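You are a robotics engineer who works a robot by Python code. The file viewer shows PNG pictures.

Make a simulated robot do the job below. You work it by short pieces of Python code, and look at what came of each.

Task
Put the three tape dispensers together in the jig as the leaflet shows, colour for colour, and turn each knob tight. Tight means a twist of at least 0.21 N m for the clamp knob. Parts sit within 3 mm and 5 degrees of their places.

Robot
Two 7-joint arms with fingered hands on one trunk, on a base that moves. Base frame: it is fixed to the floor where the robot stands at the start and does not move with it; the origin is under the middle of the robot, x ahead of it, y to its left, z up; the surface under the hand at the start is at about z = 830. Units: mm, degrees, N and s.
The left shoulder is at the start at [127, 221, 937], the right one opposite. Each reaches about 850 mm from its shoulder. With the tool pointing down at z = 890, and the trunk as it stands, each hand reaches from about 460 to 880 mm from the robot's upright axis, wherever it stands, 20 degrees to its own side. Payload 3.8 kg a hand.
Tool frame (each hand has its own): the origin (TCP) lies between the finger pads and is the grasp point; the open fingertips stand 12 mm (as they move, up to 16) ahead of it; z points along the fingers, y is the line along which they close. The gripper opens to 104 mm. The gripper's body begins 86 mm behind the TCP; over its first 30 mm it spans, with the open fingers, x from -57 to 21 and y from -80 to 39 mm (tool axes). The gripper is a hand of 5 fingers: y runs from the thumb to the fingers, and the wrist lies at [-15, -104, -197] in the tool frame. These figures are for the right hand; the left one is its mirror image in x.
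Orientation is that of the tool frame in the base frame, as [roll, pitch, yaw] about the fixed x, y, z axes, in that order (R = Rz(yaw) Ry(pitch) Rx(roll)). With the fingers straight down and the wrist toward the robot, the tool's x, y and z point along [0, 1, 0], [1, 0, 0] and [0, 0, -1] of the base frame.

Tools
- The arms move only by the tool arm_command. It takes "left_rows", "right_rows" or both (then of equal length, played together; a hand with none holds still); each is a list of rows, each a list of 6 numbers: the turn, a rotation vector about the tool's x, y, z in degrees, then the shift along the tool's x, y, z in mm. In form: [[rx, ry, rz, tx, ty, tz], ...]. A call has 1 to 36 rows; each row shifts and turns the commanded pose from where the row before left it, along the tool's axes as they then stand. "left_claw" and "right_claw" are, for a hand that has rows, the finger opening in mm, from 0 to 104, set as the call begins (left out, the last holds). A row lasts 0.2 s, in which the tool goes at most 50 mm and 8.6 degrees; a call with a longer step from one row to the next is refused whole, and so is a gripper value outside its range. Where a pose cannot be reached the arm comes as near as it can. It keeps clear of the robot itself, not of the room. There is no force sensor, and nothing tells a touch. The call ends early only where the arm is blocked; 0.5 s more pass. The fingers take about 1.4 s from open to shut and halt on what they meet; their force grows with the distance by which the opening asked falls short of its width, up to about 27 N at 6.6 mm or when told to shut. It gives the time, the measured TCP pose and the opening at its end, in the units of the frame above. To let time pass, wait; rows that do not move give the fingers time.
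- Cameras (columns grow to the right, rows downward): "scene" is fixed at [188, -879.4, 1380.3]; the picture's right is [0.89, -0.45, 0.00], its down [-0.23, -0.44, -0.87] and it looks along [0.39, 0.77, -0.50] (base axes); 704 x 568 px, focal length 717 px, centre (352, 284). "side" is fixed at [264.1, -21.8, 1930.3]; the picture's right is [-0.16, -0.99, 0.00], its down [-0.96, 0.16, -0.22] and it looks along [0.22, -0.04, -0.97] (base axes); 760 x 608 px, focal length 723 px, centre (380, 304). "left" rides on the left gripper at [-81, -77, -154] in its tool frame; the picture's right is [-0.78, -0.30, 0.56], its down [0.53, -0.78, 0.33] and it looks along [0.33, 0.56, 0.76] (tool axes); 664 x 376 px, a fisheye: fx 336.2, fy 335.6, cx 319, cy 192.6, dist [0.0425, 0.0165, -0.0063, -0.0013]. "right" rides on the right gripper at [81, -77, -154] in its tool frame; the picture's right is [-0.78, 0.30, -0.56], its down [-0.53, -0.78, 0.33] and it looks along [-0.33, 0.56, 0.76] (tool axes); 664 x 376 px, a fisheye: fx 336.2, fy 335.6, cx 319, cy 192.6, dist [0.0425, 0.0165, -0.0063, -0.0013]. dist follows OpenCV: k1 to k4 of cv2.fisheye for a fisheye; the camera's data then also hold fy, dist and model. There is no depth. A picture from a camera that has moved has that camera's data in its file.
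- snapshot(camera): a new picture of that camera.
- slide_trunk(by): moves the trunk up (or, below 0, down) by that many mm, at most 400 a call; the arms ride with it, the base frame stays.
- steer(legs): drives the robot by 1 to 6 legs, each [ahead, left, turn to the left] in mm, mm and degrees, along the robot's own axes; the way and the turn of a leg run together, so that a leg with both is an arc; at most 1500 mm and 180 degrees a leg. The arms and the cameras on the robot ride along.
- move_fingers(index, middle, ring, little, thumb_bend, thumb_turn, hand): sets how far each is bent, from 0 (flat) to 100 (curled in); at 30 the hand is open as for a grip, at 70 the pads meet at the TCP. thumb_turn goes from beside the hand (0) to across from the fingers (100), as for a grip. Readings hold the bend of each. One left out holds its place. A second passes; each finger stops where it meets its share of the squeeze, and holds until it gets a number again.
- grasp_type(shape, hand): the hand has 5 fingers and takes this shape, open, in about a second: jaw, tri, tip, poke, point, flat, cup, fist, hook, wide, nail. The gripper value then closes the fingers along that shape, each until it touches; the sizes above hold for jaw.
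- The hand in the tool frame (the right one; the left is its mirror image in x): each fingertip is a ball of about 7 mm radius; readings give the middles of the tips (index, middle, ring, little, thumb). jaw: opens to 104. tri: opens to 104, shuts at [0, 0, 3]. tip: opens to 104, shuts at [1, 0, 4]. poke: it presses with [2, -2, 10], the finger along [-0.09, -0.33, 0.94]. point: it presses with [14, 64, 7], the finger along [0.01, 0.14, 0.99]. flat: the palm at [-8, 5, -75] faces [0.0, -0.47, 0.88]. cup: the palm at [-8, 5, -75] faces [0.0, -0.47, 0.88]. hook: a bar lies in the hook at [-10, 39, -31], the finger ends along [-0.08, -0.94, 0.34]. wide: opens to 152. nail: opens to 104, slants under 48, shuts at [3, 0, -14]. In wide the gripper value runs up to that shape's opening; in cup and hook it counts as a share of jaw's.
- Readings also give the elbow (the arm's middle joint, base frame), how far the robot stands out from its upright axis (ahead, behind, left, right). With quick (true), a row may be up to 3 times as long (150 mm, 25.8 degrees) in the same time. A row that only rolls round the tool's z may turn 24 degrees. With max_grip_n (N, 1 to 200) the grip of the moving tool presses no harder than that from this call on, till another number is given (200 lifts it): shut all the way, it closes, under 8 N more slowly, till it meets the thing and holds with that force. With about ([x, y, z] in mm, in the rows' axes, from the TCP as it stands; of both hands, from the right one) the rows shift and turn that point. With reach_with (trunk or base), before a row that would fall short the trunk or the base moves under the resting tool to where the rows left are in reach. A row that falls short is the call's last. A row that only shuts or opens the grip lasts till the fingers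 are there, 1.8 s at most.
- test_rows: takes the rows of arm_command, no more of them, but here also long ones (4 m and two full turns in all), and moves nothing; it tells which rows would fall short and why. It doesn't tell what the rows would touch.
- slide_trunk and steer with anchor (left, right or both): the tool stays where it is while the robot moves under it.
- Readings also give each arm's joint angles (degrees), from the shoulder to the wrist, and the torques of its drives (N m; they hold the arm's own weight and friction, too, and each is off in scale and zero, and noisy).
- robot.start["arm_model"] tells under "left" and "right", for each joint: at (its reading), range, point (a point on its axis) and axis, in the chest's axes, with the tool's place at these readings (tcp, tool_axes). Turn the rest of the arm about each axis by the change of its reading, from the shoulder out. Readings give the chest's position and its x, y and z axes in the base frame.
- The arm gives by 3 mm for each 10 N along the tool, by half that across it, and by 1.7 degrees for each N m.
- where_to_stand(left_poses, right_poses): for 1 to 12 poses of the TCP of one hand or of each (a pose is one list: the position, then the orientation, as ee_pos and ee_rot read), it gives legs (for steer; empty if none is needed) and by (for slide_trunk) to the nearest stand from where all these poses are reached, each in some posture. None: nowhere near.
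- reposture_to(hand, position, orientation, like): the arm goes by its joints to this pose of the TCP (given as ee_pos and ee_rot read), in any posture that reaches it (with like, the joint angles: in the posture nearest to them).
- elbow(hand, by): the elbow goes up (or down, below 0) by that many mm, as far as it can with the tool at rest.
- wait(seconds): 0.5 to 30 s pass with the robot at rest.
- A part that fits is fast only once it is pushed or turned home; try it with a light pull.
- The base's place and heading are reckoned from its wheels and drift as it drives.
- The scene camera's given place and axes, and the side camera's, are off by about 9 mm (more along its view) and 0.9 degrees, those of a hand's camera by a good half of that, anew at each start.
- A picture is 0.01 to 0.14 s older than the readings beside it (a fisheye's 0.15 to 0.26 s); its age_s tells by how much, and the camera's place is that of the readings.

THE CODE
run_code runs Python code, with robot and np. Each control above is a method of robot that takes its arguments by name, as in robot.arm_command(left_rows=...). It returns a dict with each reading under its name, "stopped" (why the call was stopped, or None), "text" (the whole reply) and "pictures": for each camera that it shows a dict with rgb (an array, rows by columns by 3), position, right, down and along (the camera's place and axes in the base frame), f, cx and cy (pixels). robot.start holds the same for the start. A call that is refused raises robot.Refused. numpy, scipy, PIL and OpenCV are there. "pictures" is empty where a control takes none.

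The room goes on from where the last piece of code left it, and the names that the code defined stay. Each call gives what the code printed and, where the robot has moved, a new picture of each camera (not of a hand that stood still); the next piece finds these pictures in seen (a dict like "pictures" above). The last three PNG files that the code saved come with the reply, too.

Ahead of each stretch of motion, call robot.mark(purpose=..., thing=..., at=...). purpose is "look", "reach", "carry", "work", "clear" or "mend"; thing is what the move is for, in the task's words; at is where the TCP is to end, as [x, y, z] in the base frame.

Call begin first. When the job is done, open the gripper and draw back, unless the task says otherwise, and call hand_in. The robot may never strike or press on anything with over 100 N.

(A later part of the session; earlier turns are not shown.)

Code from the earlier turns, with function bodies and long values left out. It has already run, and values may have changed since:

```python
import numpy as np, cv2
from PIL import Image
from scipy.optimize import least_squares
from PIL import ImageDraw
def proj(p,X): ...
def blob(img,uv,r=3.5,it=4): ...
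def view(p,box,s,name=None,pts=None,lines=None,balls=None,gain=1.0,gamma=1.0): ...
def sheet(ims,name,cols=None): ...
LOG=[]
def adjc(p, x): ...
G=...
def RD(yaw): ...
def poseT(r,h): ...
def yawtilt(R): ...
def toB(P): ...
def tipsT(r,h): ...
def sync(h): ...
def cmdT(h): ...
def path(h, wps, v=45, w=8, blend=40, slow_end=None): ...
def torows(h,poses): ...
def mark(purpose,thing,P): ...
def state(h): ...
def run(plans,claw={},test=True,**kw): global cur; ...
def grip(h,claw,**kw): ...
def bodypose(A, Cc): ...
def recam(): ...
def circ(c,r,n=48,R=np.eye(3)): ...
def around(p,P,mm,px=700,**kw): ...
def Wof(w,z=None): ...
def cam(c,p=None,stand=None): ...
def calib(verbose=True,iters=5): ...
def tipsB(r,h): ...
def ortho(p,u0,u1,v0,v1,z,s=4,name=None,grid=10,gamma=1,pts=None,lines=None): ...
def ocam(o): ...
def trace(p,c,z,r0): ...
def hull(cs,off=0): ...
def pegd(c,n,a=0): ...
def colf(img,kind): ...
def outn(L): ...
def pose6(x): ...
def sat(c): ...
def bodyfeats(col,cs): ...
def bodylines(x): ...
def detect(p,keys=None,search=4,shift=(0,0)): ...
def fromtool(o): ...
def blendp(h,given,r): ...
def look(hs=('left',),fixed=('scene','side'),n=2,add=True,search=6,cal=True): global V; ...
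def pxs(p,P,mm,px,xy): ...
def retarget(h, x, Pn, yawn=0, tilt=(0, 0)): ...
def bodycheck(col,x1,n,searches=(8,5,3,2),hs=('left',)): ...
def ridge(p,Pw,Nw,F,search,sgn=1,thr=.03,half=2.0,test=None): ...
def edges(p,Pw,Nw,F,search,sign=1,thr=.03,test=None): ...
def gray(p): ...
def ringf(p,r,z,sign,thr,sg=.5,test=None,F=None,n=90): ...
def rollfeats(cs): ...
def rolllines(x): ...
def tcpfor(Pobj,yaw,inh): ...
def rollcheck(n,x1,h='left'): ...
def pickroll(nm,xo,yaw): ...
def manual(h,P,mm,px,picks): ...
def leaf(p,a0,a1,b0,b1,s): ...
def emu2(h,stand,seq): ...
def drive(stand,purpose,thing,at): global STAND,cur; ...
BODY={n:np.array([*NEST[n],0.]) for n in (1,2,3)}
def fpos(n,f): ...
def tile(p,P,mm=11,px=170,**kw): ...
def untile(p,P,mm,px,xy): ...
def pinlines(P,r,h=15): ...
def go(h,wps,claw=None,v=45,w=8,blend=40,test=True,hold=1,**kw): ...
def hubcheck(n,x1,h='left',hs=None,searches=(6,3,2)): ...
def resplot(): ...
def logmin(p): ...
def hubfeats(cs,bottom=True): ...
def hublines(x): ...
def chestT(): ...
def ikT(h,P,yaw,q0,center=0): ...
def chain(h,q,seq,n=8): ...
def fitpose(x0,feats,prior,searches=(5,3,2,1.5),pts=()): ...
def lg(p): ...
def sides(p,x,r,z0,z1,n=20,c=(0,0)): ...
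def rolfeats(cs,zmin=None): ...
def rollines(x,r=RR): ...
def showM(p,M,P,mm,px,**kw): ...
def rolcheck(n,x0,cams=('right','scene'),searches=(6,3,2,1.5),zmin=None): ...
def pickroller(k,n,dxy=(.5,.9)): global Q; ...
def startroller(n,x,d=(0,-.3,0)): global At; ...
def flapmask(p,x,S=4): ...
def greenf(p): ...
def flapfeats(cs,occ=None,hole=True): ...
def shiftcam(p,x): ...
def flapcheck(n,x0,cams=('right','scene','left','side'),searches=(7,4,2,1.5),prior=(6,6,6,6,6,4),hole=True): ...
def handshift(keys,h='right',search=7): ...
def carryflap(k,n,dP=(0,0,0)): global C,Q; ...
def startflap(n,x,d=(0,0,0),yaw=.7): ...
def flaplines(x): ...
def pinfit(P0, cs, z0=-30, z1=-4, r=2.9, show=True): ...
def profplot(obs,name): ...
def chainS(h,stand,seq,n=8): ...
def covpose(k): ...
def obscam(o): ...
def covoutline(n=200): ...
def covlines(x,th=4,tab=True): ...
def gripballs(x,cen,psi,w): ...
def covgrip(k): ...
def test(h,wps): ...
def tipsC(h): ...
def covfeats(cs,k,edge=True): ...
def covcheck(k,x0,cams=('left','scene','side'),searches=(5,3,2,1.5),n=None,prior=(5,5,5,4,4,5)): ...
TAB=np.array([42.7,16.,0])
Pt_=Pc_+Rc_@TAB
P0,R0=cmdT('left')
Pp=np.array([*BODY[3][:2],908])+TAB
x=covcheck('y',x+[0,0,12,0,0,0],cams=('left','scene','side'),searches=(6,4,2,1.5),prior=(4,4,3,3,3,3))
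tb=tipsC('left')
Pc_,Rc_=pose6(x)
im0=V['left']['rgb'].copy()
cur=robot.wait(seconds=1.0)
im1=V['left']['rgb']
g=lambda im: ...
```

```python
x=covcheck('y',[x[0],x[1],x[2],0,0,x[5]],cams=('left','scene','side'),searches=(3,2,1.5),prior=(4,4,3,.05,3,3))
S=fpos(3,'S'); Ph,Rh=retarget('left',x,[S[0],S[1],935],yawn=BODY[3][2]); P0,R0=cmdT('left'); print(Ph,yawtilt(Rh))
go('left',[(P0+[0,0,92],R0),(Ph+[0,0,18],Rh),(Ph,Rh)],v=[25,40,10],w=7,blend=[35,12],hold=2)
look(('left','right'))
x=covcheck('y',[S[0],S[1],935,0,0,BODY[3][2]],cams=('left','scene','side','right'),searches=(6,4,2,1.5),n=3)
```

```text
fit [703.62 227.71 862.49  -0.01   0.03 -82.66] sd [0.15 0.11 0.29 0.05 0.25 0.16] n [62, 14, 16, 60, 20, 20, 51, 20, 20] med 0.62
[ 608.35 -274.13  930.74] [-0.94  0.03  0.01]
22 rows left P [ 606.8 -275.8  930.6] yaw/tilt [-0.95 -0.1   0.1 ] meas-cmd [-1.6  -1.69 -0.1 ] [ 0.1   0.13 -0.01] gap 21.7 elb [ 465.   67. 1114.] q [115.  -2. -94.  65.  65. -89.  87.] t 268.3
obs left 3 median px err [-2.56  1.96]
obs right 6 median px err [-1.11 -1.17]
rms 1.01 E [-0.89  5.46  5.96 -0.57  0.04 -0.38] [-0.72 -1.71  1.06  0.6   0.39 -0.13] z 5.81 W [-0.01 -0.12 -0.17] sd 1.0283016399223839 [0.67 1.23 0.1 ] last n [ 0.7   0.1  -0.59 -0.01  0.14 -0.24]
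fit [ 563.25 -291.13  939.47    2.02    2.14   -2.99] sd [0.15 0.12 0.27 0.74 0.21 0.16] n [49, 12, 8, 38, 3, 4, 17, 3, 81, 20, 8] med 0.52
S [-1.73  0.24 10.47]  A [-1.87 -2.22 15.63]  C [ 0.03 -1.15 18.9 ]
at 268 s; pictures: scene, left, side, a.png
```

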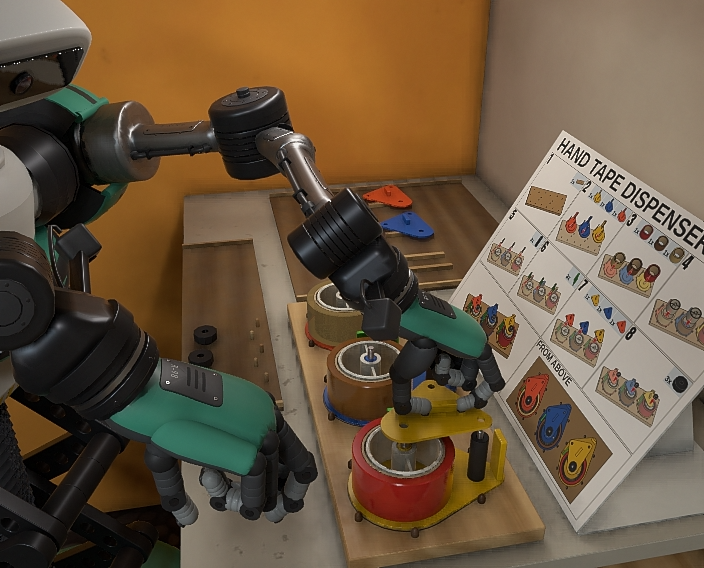

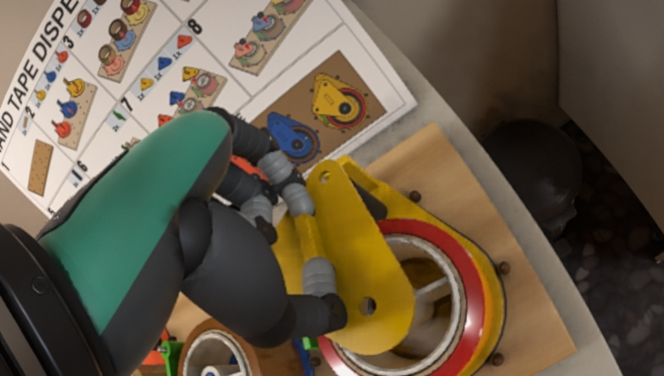

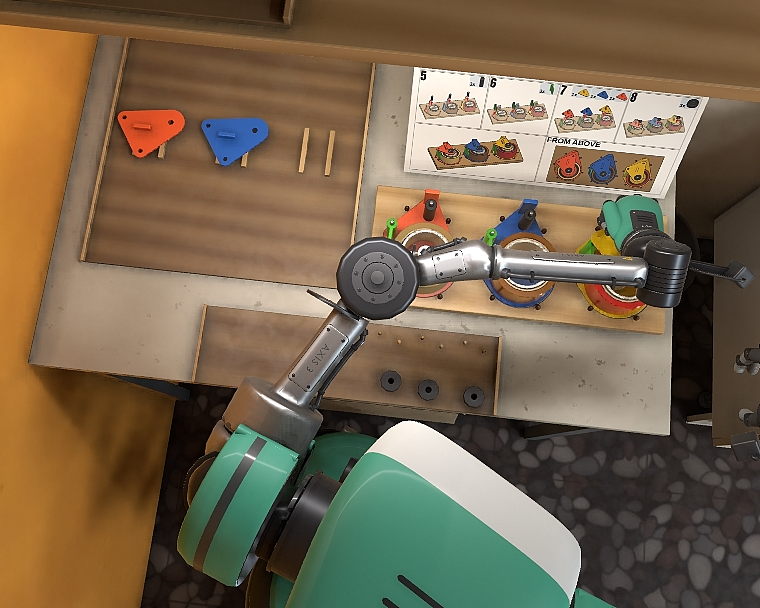

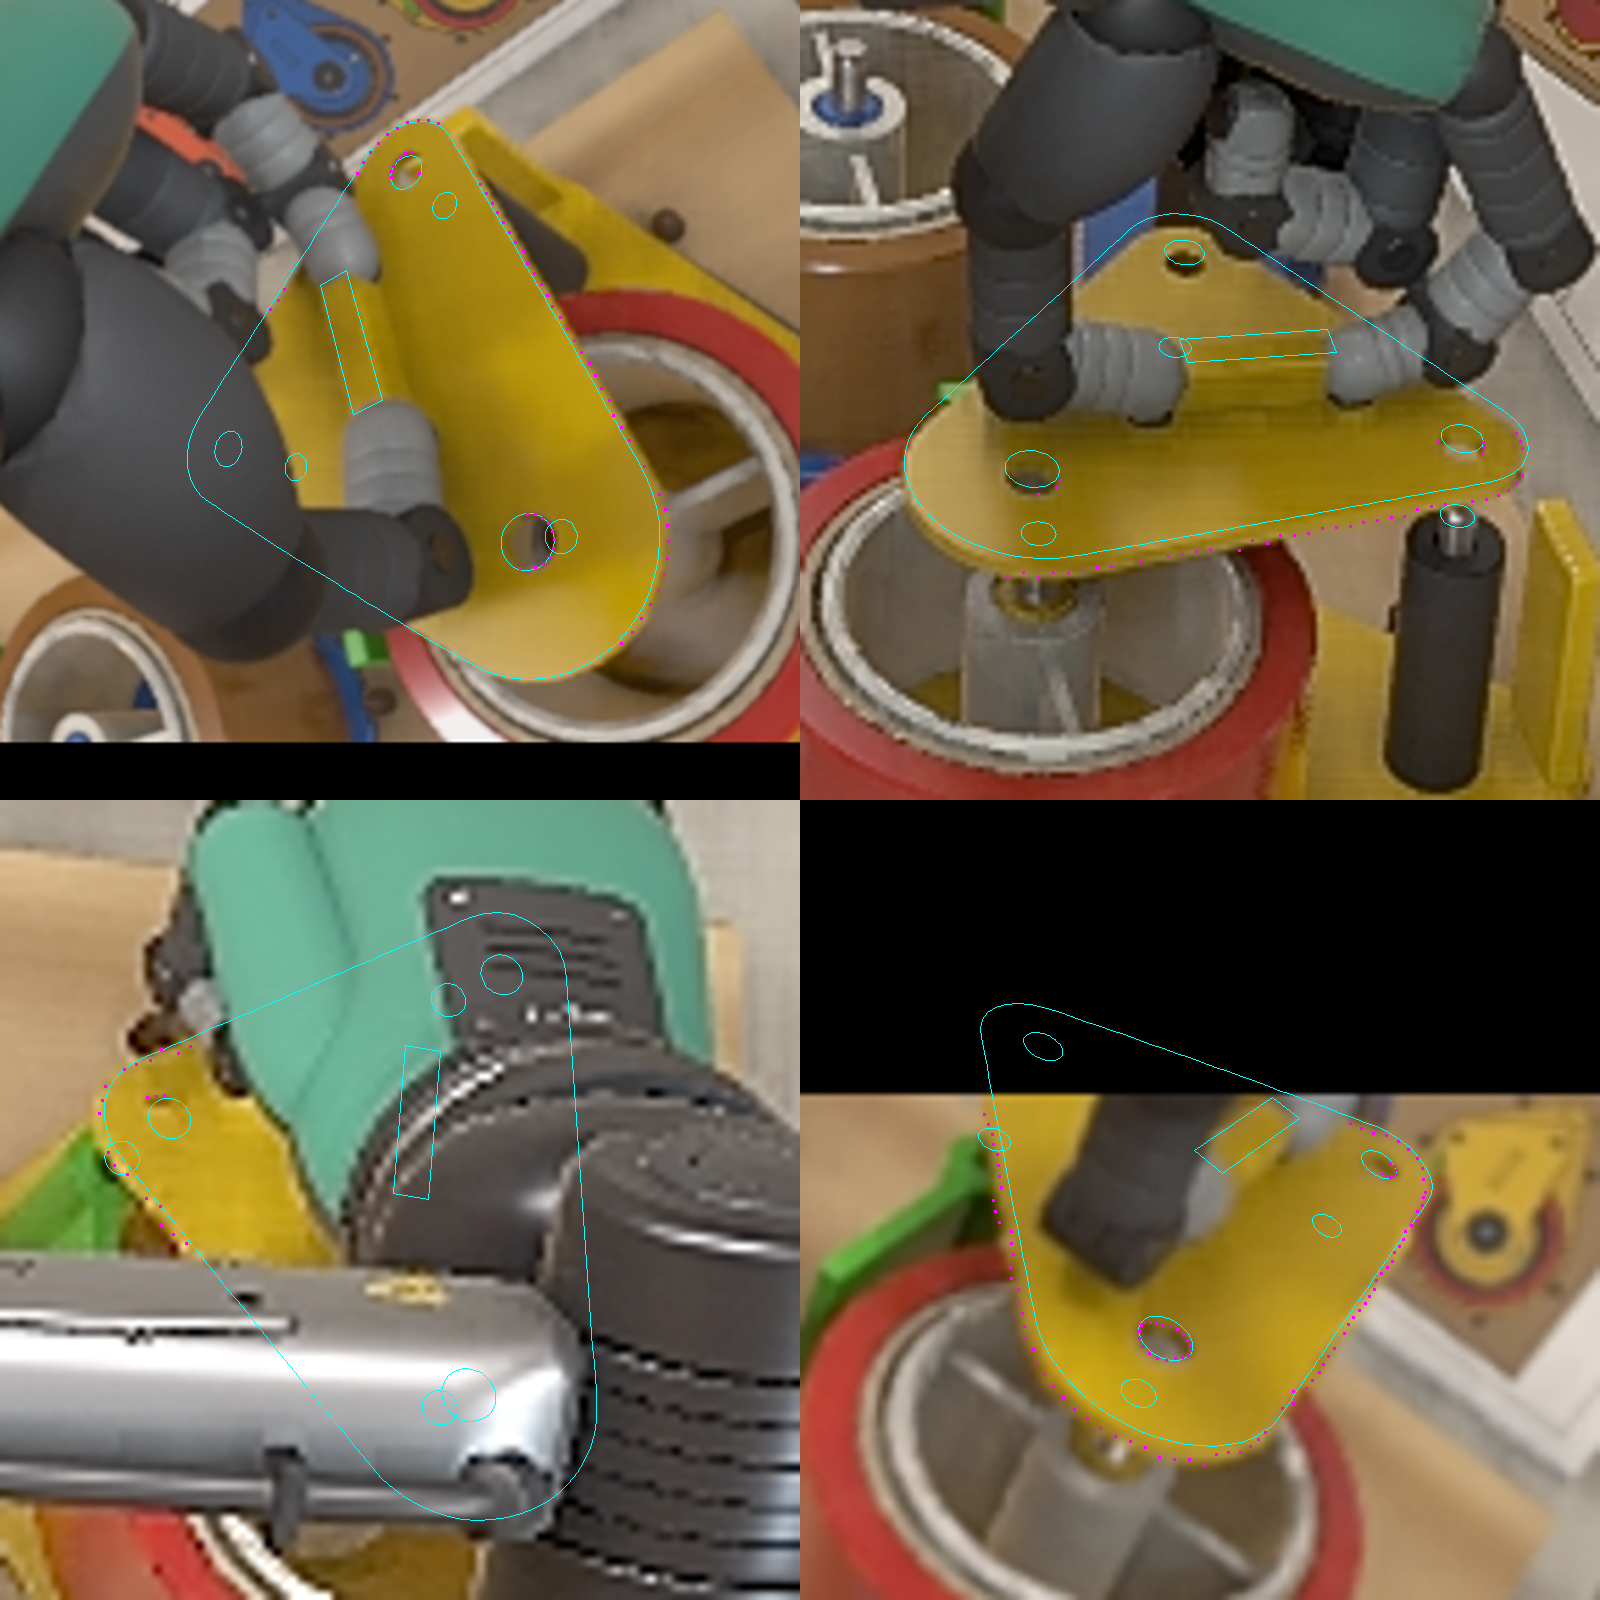

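```python
HOLES={'S':((0,0,0),4.6),'A':((76,0,0),3.6),'C':((40,54.5,0),3.6)}
def holetiles(x,cams,mm=9,px=300,gamma=.9):
    P,R=pose6(x); ims=[]
    for c_ in cams:
        for f,(c,r) in HOLES.items():
            Q_=P+R@np.array(c,float); im=tile(V[c_],Q_,mm,px,gamma=gamma,lines=[circ(Q_,r,32,R)]); ImageDraw.Draw(im).text((3,3),c_+' '+f,fill=(255,255,255)); ims.append(im)
    return ims
sheet(holetiles(x,('left','scene','side','right')),'a.png',6)
pg=[G['X'][f'p3{k}'] for k in 'abcdef']+[G['X'][f'p2{k}'] for k in 'abcdef']
view(V['left'],(200,130,560,376),4,'b.png',pts=pg,lines=[circ([*fpos(3,'A')[:2],860],8.45),circ([*BODY[3][:2],910.4],37),circ([*BODY[2][:2],910.4],37)],gamma=.8); print(V['oleft']['ob'],V['oleft']['n'])
```

```text
{'p3b': array([414.41, 196.91]), 'p3c': array([500.57, 270.48]), 'p3d': array([494.29, 358.87])} [-0.24 -0.63 -1.59  0.06  0.07 -0.07]
at 268 s; pictures: a.png, b.png
```

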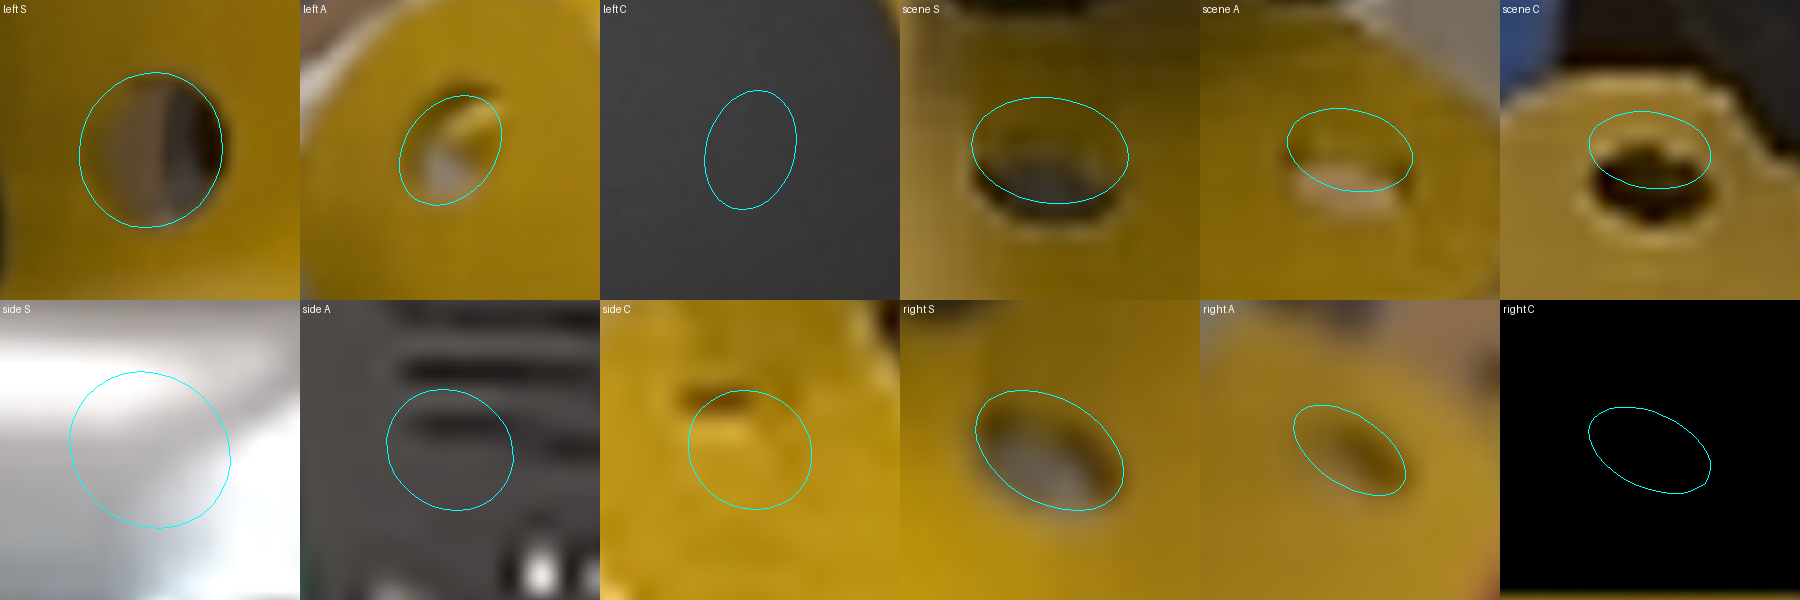

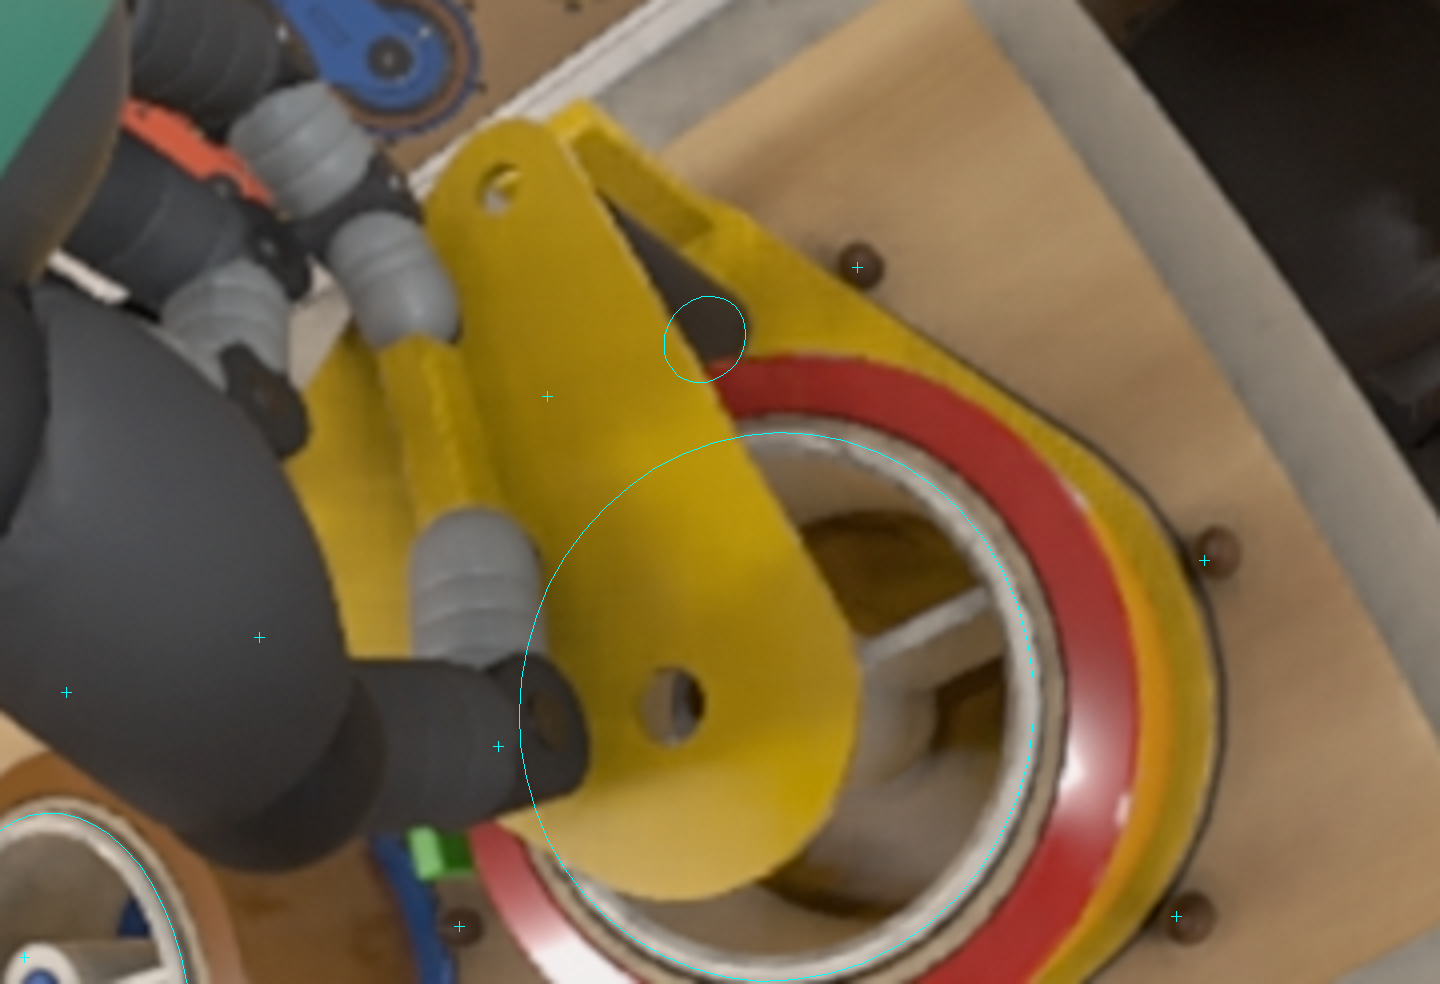

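```python
o=V['oleft']; o['ob']={k:np.array([200+a/4,130+b/4]) for k,(a,b) in {'p3b':(860,265),'p3c':(1218,551),'p3d':(1190,917),'p3e':(461,927)}.items()}
calib(iters=3); Vold=dict(V); recam()
def holefit(x,picks,Vt,mm=9,px=300,prior=(9,9,9,4,4,6),sg={'left':.6,'right':.6,'scene':.35,'side':.5}):
    P,R=pose6(x); pts=[]
    for (c_,f),xy in picks.items():
        pts.append((V[c_],np.array(HOLES[f][0],float),untile(Vt[c_],P+R@np.array(HOLES[f][0],float),mm,px,xy),sg[c_]))
    x0=np.array(x,float)
    so=least_squares(lambda x:np.concatenate([(proj(p,pose6(x)[1]@Pm+pose6(x)[0])-uv)/s for p,Pm,uv,s in pts]+[(x-x0)/prior]),x0)
    print('fit',so.x.round(2),'sd',np.sqrt(np.diag(np.linalg.inv(so.jac.T@so.jac))).round(2),'res',so.fun[:-6].round(1)); return so.x
def covoff(x,n):
    P,R=pose6(x); print('  '.join(f+str((P+R@(np.array(c)-[0,0,3.5])-fpos(n,f)).round(2)) for f,(c,r) in HOLES.items()))
x2=holefit(x,{('left','S'):(157,149),('left','A'):(155,142),('scene','S'):(150,171),('scene','A'):(148,171),('scene','C'):(152,187),('side','C'):(128,150),('right','S'):(147,165),('right','A'):(155,162)},Vold)
covoff(x2,3)
sheet([tile(V[c_],pose6(x2)[0]+[33,15,0],72,700,lines=covlines(x2,3.5),gamma=.75) for c_ in ('left','scene','side','right')],'a.png',2)
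```

```text
rms 7.22 E [-0.94  5.47  6.04 -0.56  0.04 -0.37] [-0.67 -1.72  1.05  0.6   0.4  -0.12] z 5.76 W [ 0.01  0.75 -0.22] sd 1.0303174697995412 [0.67 1.24 0.1 ] last n [ 1.09  0.16 -0.71 -0.01  0.18 -0.28]
fit [ 563.63 -290.68  937.98    0.32    1.95   -3.28] sd [0.2  0.29 0.45 0.51 0.38 0.25] res [ 1.7  0.5  0.6  0.4  0.6 -1.2  1.  -0.9  0.7 -0.   0.2  0.4 -1.1 -0.5 -1.3  0.1]
S[-1.33  0.56  9.48]  A[-1.49 -2.32 14.89]  C[ 0.67 -1.03 16.42]
at 268 s; pictures: a.png
```

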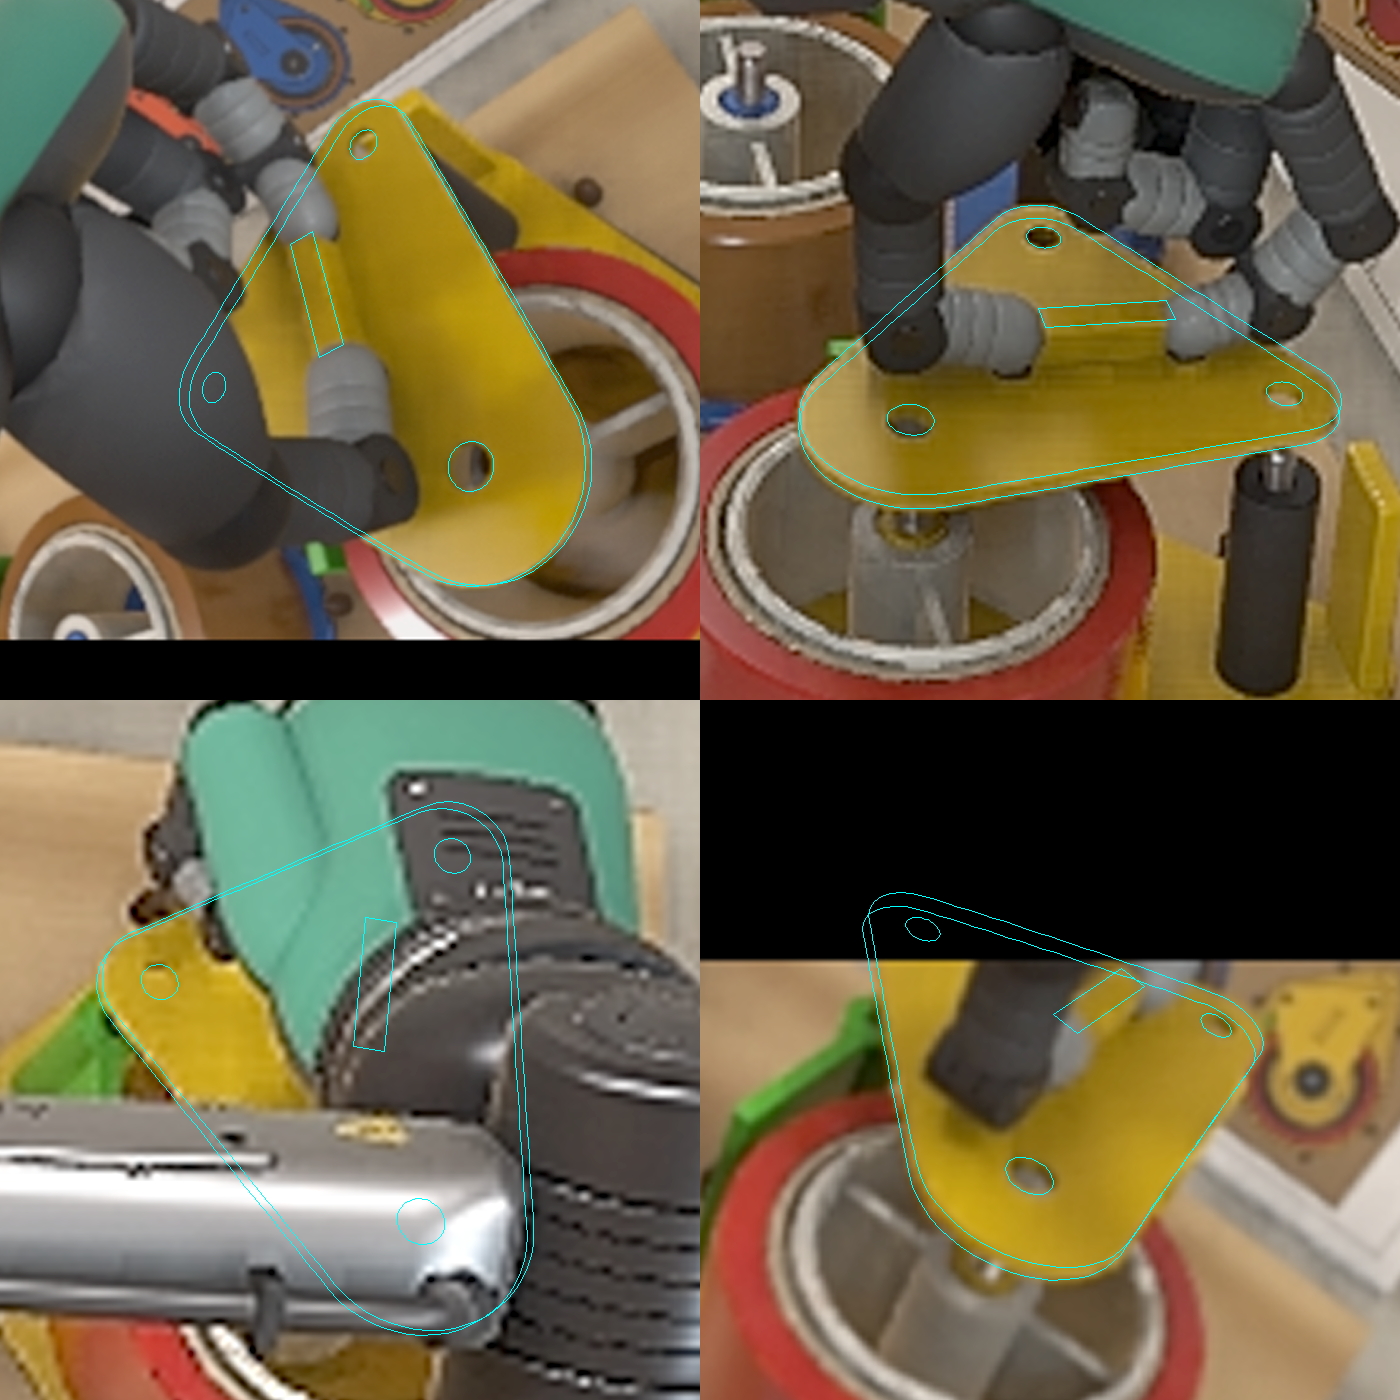

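```python
import inspect
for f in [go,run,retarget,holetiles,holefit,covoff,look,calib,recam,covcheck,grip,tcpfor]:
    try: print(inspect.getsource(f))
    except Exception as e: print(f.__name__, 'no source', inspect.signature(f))
print(V['oleft']['ob'].keys())
print(x2, cmdT('left'), poseT('left'))
```

```text
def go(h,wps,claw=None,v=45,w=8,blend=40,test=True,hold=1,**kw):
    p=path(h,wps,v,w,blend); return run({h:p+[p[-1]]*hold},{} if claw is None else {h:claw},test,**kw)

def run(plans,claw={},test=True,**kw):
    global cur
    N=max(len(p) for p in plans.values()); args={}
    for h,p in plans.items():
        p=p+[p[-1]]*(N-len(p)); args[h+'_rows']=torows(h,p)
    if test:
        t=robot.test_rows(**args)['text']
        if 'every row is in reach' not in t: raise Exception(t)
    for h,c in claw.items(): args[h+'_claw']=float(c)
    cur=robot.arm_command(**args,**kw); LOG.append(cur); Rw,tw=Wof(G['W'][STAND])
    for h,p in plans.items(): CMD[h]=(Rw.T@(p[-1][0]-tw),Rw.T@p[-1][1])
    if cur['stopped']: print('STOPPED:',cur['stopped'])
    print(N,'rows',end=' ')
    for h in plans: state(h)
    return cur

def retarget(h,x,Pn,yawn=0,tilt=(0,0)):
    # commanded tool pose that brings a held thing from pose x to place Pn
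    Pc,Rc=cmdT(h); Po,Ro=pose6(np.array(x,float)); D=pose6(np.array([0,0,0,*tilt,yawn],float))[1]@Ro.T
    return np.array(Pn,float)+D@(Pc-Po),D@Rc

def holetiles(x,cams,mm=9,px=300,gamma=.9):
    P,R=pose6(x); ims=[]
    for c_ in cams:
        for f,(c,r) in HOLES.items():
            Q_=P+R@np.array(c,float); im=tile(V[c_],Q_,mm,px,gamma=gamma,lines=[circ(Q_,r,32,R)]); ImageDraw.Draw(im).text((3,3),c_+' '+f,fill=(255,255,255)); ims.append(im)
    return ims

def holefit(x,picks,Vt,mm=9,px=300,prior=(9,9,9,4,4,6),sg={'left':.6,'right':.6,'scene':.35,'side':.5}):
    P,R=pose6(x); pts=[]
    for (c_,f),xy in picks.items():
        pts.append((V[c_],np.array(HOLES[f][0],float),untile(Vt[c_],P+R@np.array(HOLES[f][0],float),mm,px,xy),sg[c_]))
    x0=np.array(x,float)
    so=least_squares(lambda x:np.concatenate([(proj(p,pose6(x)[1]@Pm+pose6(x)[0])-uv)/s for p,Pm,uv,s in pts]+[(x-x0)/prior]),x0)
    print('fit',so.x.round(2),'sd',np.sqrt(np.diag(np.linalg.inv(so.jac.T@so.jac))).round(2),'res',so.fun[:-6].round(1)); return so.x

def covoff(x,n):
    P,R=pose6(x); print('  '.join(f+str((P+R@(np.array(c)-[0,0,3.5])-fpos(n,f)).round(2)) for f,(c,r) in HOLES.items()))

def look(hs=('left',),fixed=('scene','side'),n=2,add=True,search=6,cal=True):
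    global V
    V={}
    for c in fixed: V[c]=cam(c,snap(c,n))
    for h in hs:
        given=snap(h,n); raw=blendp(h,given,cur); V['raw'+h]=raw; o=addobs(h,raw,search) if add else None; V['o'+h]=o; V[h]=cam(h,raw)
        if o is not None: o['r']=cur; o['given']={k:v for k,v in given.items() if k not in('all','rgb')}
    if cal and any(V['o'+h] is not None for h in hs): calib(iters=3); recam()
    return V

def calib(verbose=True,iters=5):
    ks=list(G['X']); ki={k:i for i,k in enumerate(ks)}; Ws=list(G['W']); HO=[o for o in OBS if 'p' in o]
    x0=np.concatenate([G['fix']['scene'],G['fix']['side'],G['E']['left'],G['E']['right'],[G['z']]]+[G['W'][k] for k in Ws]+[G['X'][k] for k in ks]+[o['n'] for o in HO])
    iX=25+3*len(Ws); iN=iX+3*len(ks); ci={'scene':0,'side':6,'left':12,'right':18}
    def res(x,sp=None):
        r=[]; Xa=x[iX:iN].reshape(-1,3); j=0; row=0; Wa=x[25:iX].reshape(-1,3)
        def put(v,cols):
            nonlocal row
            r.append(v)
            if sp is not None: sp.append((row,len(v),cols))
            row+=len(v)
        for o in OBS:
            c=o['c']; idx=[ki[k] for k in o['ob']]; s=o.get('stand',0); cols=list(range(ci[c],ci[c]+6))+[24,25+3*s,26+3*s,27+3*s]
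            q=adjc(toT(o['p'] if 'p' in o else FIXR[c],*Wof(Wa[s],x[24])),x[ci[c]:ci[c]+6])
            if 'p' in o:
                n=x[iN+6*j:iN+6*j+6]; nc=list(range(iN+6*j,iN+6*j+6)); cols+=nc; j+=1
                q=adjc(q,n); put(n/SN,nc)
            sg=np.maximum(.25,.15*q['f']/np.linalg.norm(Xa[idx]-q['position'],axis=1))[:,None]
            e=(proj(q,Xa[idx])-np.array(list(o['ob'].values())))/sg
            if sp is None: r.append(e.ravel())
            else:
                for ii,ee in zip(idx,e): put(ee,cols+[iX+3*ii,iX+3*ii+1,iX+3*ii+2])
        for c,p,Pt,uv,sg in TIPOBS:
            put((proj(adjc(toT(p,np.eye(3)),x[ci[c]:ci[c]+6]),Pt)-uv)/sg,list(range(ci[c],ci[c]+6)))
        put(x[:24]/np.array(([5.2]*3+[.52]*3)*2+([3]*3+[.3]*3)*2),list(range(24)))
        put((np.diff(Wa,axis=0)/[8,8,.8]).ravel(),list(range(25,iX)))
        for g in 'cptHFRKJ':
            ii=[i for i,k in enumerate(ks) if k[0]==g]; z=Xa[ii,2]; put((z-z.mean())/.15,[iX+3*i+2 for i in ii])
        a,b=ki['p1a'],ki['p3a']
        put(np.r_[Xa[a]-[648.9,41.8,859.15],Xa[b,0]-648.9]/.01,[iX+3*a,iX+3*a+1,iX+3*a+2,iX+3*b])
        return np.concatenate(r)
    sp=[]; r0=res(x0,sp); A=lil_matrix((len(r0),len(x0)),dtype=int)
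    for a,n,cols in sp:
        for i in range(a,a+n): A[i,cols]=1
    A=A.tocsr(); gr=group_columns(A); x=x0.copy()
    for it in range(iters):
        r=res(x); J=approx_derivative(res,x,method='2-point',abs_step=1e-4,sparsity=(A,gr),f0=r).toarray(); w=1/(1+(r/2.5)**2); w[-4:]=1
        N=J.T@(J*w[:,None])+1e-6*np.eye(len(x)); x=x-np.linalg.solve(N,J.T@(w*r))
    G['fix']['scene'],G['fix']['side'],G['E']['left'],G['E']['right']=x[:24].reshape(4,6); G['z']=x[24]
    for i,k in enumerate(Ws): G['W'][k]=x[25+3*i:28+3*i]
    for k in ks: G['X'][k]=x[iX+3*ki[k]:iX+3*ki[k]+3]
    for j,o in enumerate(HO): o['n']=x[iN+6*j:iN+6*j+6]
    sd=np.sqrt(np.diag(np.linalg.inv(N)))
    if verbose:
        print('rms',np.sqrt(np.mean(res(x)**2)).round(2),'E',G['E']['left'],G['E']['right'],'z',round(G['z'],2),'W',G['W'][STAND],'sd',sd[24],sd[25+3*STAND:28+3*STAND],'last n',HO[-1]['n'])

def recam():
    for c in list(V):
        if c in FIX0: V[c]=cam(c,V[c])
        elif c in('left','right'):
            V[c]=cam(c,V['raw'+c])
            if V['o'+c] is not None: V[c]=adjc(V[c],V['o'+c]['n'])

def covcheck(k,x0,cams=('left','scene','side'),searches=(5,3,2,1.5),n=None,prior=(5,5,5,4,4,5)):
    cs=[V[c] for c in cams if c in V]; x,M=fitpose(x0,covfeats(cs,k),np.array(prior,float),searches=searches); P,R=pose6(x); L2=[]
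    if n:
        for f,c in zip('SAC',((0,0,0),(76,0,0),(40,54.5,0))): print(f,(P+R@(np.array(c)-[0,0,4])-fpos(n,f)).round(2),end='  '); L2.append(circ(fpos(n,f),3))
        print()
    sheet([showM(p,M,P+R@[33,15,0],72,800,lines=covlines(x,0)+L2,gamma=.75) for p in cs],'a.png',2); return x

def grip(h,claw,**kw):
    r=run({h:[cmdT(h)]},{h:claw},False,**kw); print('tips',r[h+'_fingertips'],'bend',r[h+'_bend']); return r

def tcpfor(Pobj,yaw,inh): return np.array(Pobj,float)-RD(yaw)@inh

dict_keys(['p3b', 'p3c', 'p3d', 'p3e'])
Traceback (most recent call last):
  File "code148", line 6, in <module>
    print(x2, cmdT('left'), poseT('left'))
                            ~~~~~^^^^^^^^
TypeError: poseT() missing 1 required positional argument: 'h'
at 268 s; pictures: none, as the robot has not moved
```

```python
del V['oleft']['ob']['p3e']
calib(iters=3); recam()
print(V.keys(), [ (k,list(V[k]['ob'])) for k in V if k.startswith('o') and V[k] is not None])
print(x2, cmdT('left')); state('left')
covoff(x2,3)
cams=[c for c in ('left','right','scene','side') if c in V]
sheet(holetiles(x2,cams),'a.png',3)
P,R=pose6(x2)
sheet([tile(V[c],P+R@[33,15,0],80,600,lines=covlines(x2,0)+[circ(fpos(3,f),3) for f in 'SAC'],gamma=.8) for c in cams],'b.png',2)
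```

```text
rms 1.01 E [-0.95  5.47  6.04 -0.55  0.04 -0.37] [-0.67 -1.73  1.05  0.6   0.4  -0.12] z 5.75 W [-0.02  0.83 -0.22] sd 1.0304623592190778 [0.67 1.24 0.1 ] last n [ 1.14  0.15 -0.74 -0.    0.19 -0.29]
dict_keys(['scene', 'side', 'rawleft', 'oleft', 'left', 'rawright', 'oright', 'right']) [('oleft', ['p3b', 'p3c', 'p3d']), ('oright', ['p2c', 'p2e', 'p3c', 'p3d', 'p3e', 'p3f'])]
[ 563.63 -290.68  937.98    0.32    1.95   -3.28] (array([ 608.26, -274.34,  930.66]), array([[ 0.02,  1.  ,  0.  ],
       [ 1.  , -0.02,  0.  ],
       [ 0.  ,  0.  , -1.  ]]))
left P [ 606.7 -276.   930.6] yaw/tilt [-0.96 -0.1   0.1 ] meas-cmd [-1.6  -1.69 -0.1 ] [ 0.1   0.13 -0.01] gap 21.7 elb [ 465.   67. 1114.] q [115.  -2. -94.  65.  65. -89.  87.] t 268.3
S[-1.33  0.56  9.48]  A[-1.49 -2.32 14.89]  C[ 0.67 -1.03 16.42]
at 268 s; pictures: a.png, b.png
```

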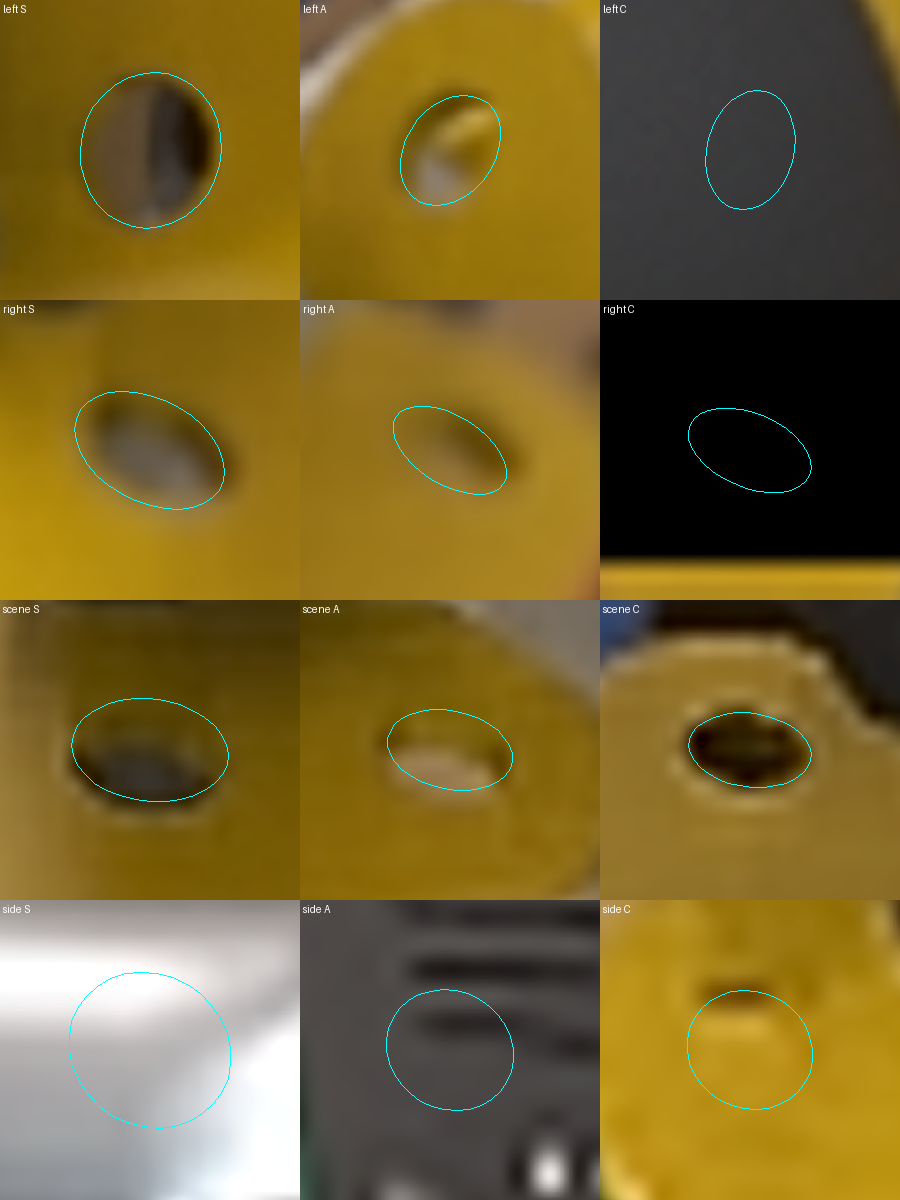

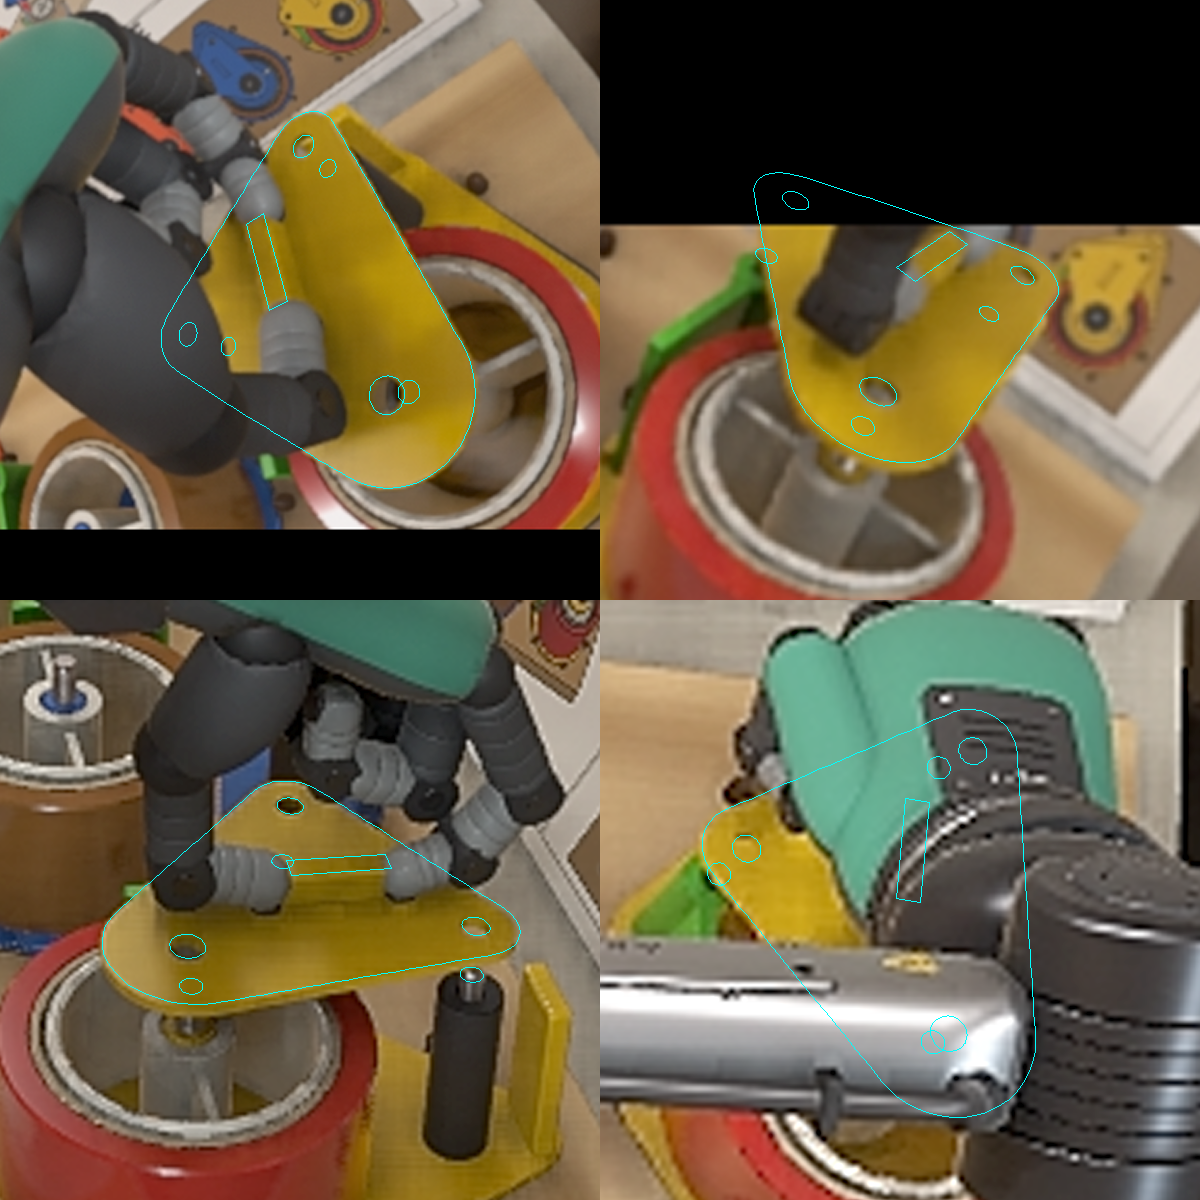

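```python
S=fpos(3,'S'); print(S,fpos(3,'A'),fpos(3,'C'),BODY[3])
Pn,Rn=retarget('left',x2,[S[0]+.1,S[1],931.0],yawn=BODY[3][2]-.1)
print(Pn,yawtilt(Rn))
mark('carry','yellow cover',Pn)
go('left',[(Pn,Rn)],v=5,w=1.5,hold=3)
Vold=dict(V)
look(('left','right'),add=False)
x3=np.array([S[0]+.1,S[1],931.0,0,0,BODY[3][2]-.1])
cams=['left','right','scene','side']
sheet(holetiles(x3,cams),'a.png',3)
P,R=pose6(x3)
sheet([tile(V[c],P+R@[33,15,0],80,600,lines=covlines(x3,0)+[circ(fpos(3,f),3) for f in 'SAC'],gamma=.8) for c in cams],'b.png',2)
```

```text
[ 564.84 -291.22  925.  ] [ 640.83 -292.68  917.  ] [ 605.88 -237.5   917.  ] [ 564.84 -291.22   -1.1 ]
[ 609.17 -273.3   925.06] [ 1.15  1.97 -0.35]
6 rows left P [ 609.4 -275.1  925.4] yaw/tilt [ 0.95  1.51 -0.38] meas-cmd [ 0.23 -1.75  0.29] [-0.02  0.47 -0.19] gap 21.7 elb [ 465.   66. 1105.] q [112.  -2. -93.  66.  60. -90.  90.] t 269.6
at 270 s; pictures: scene, left, side, a.png, b.png
```

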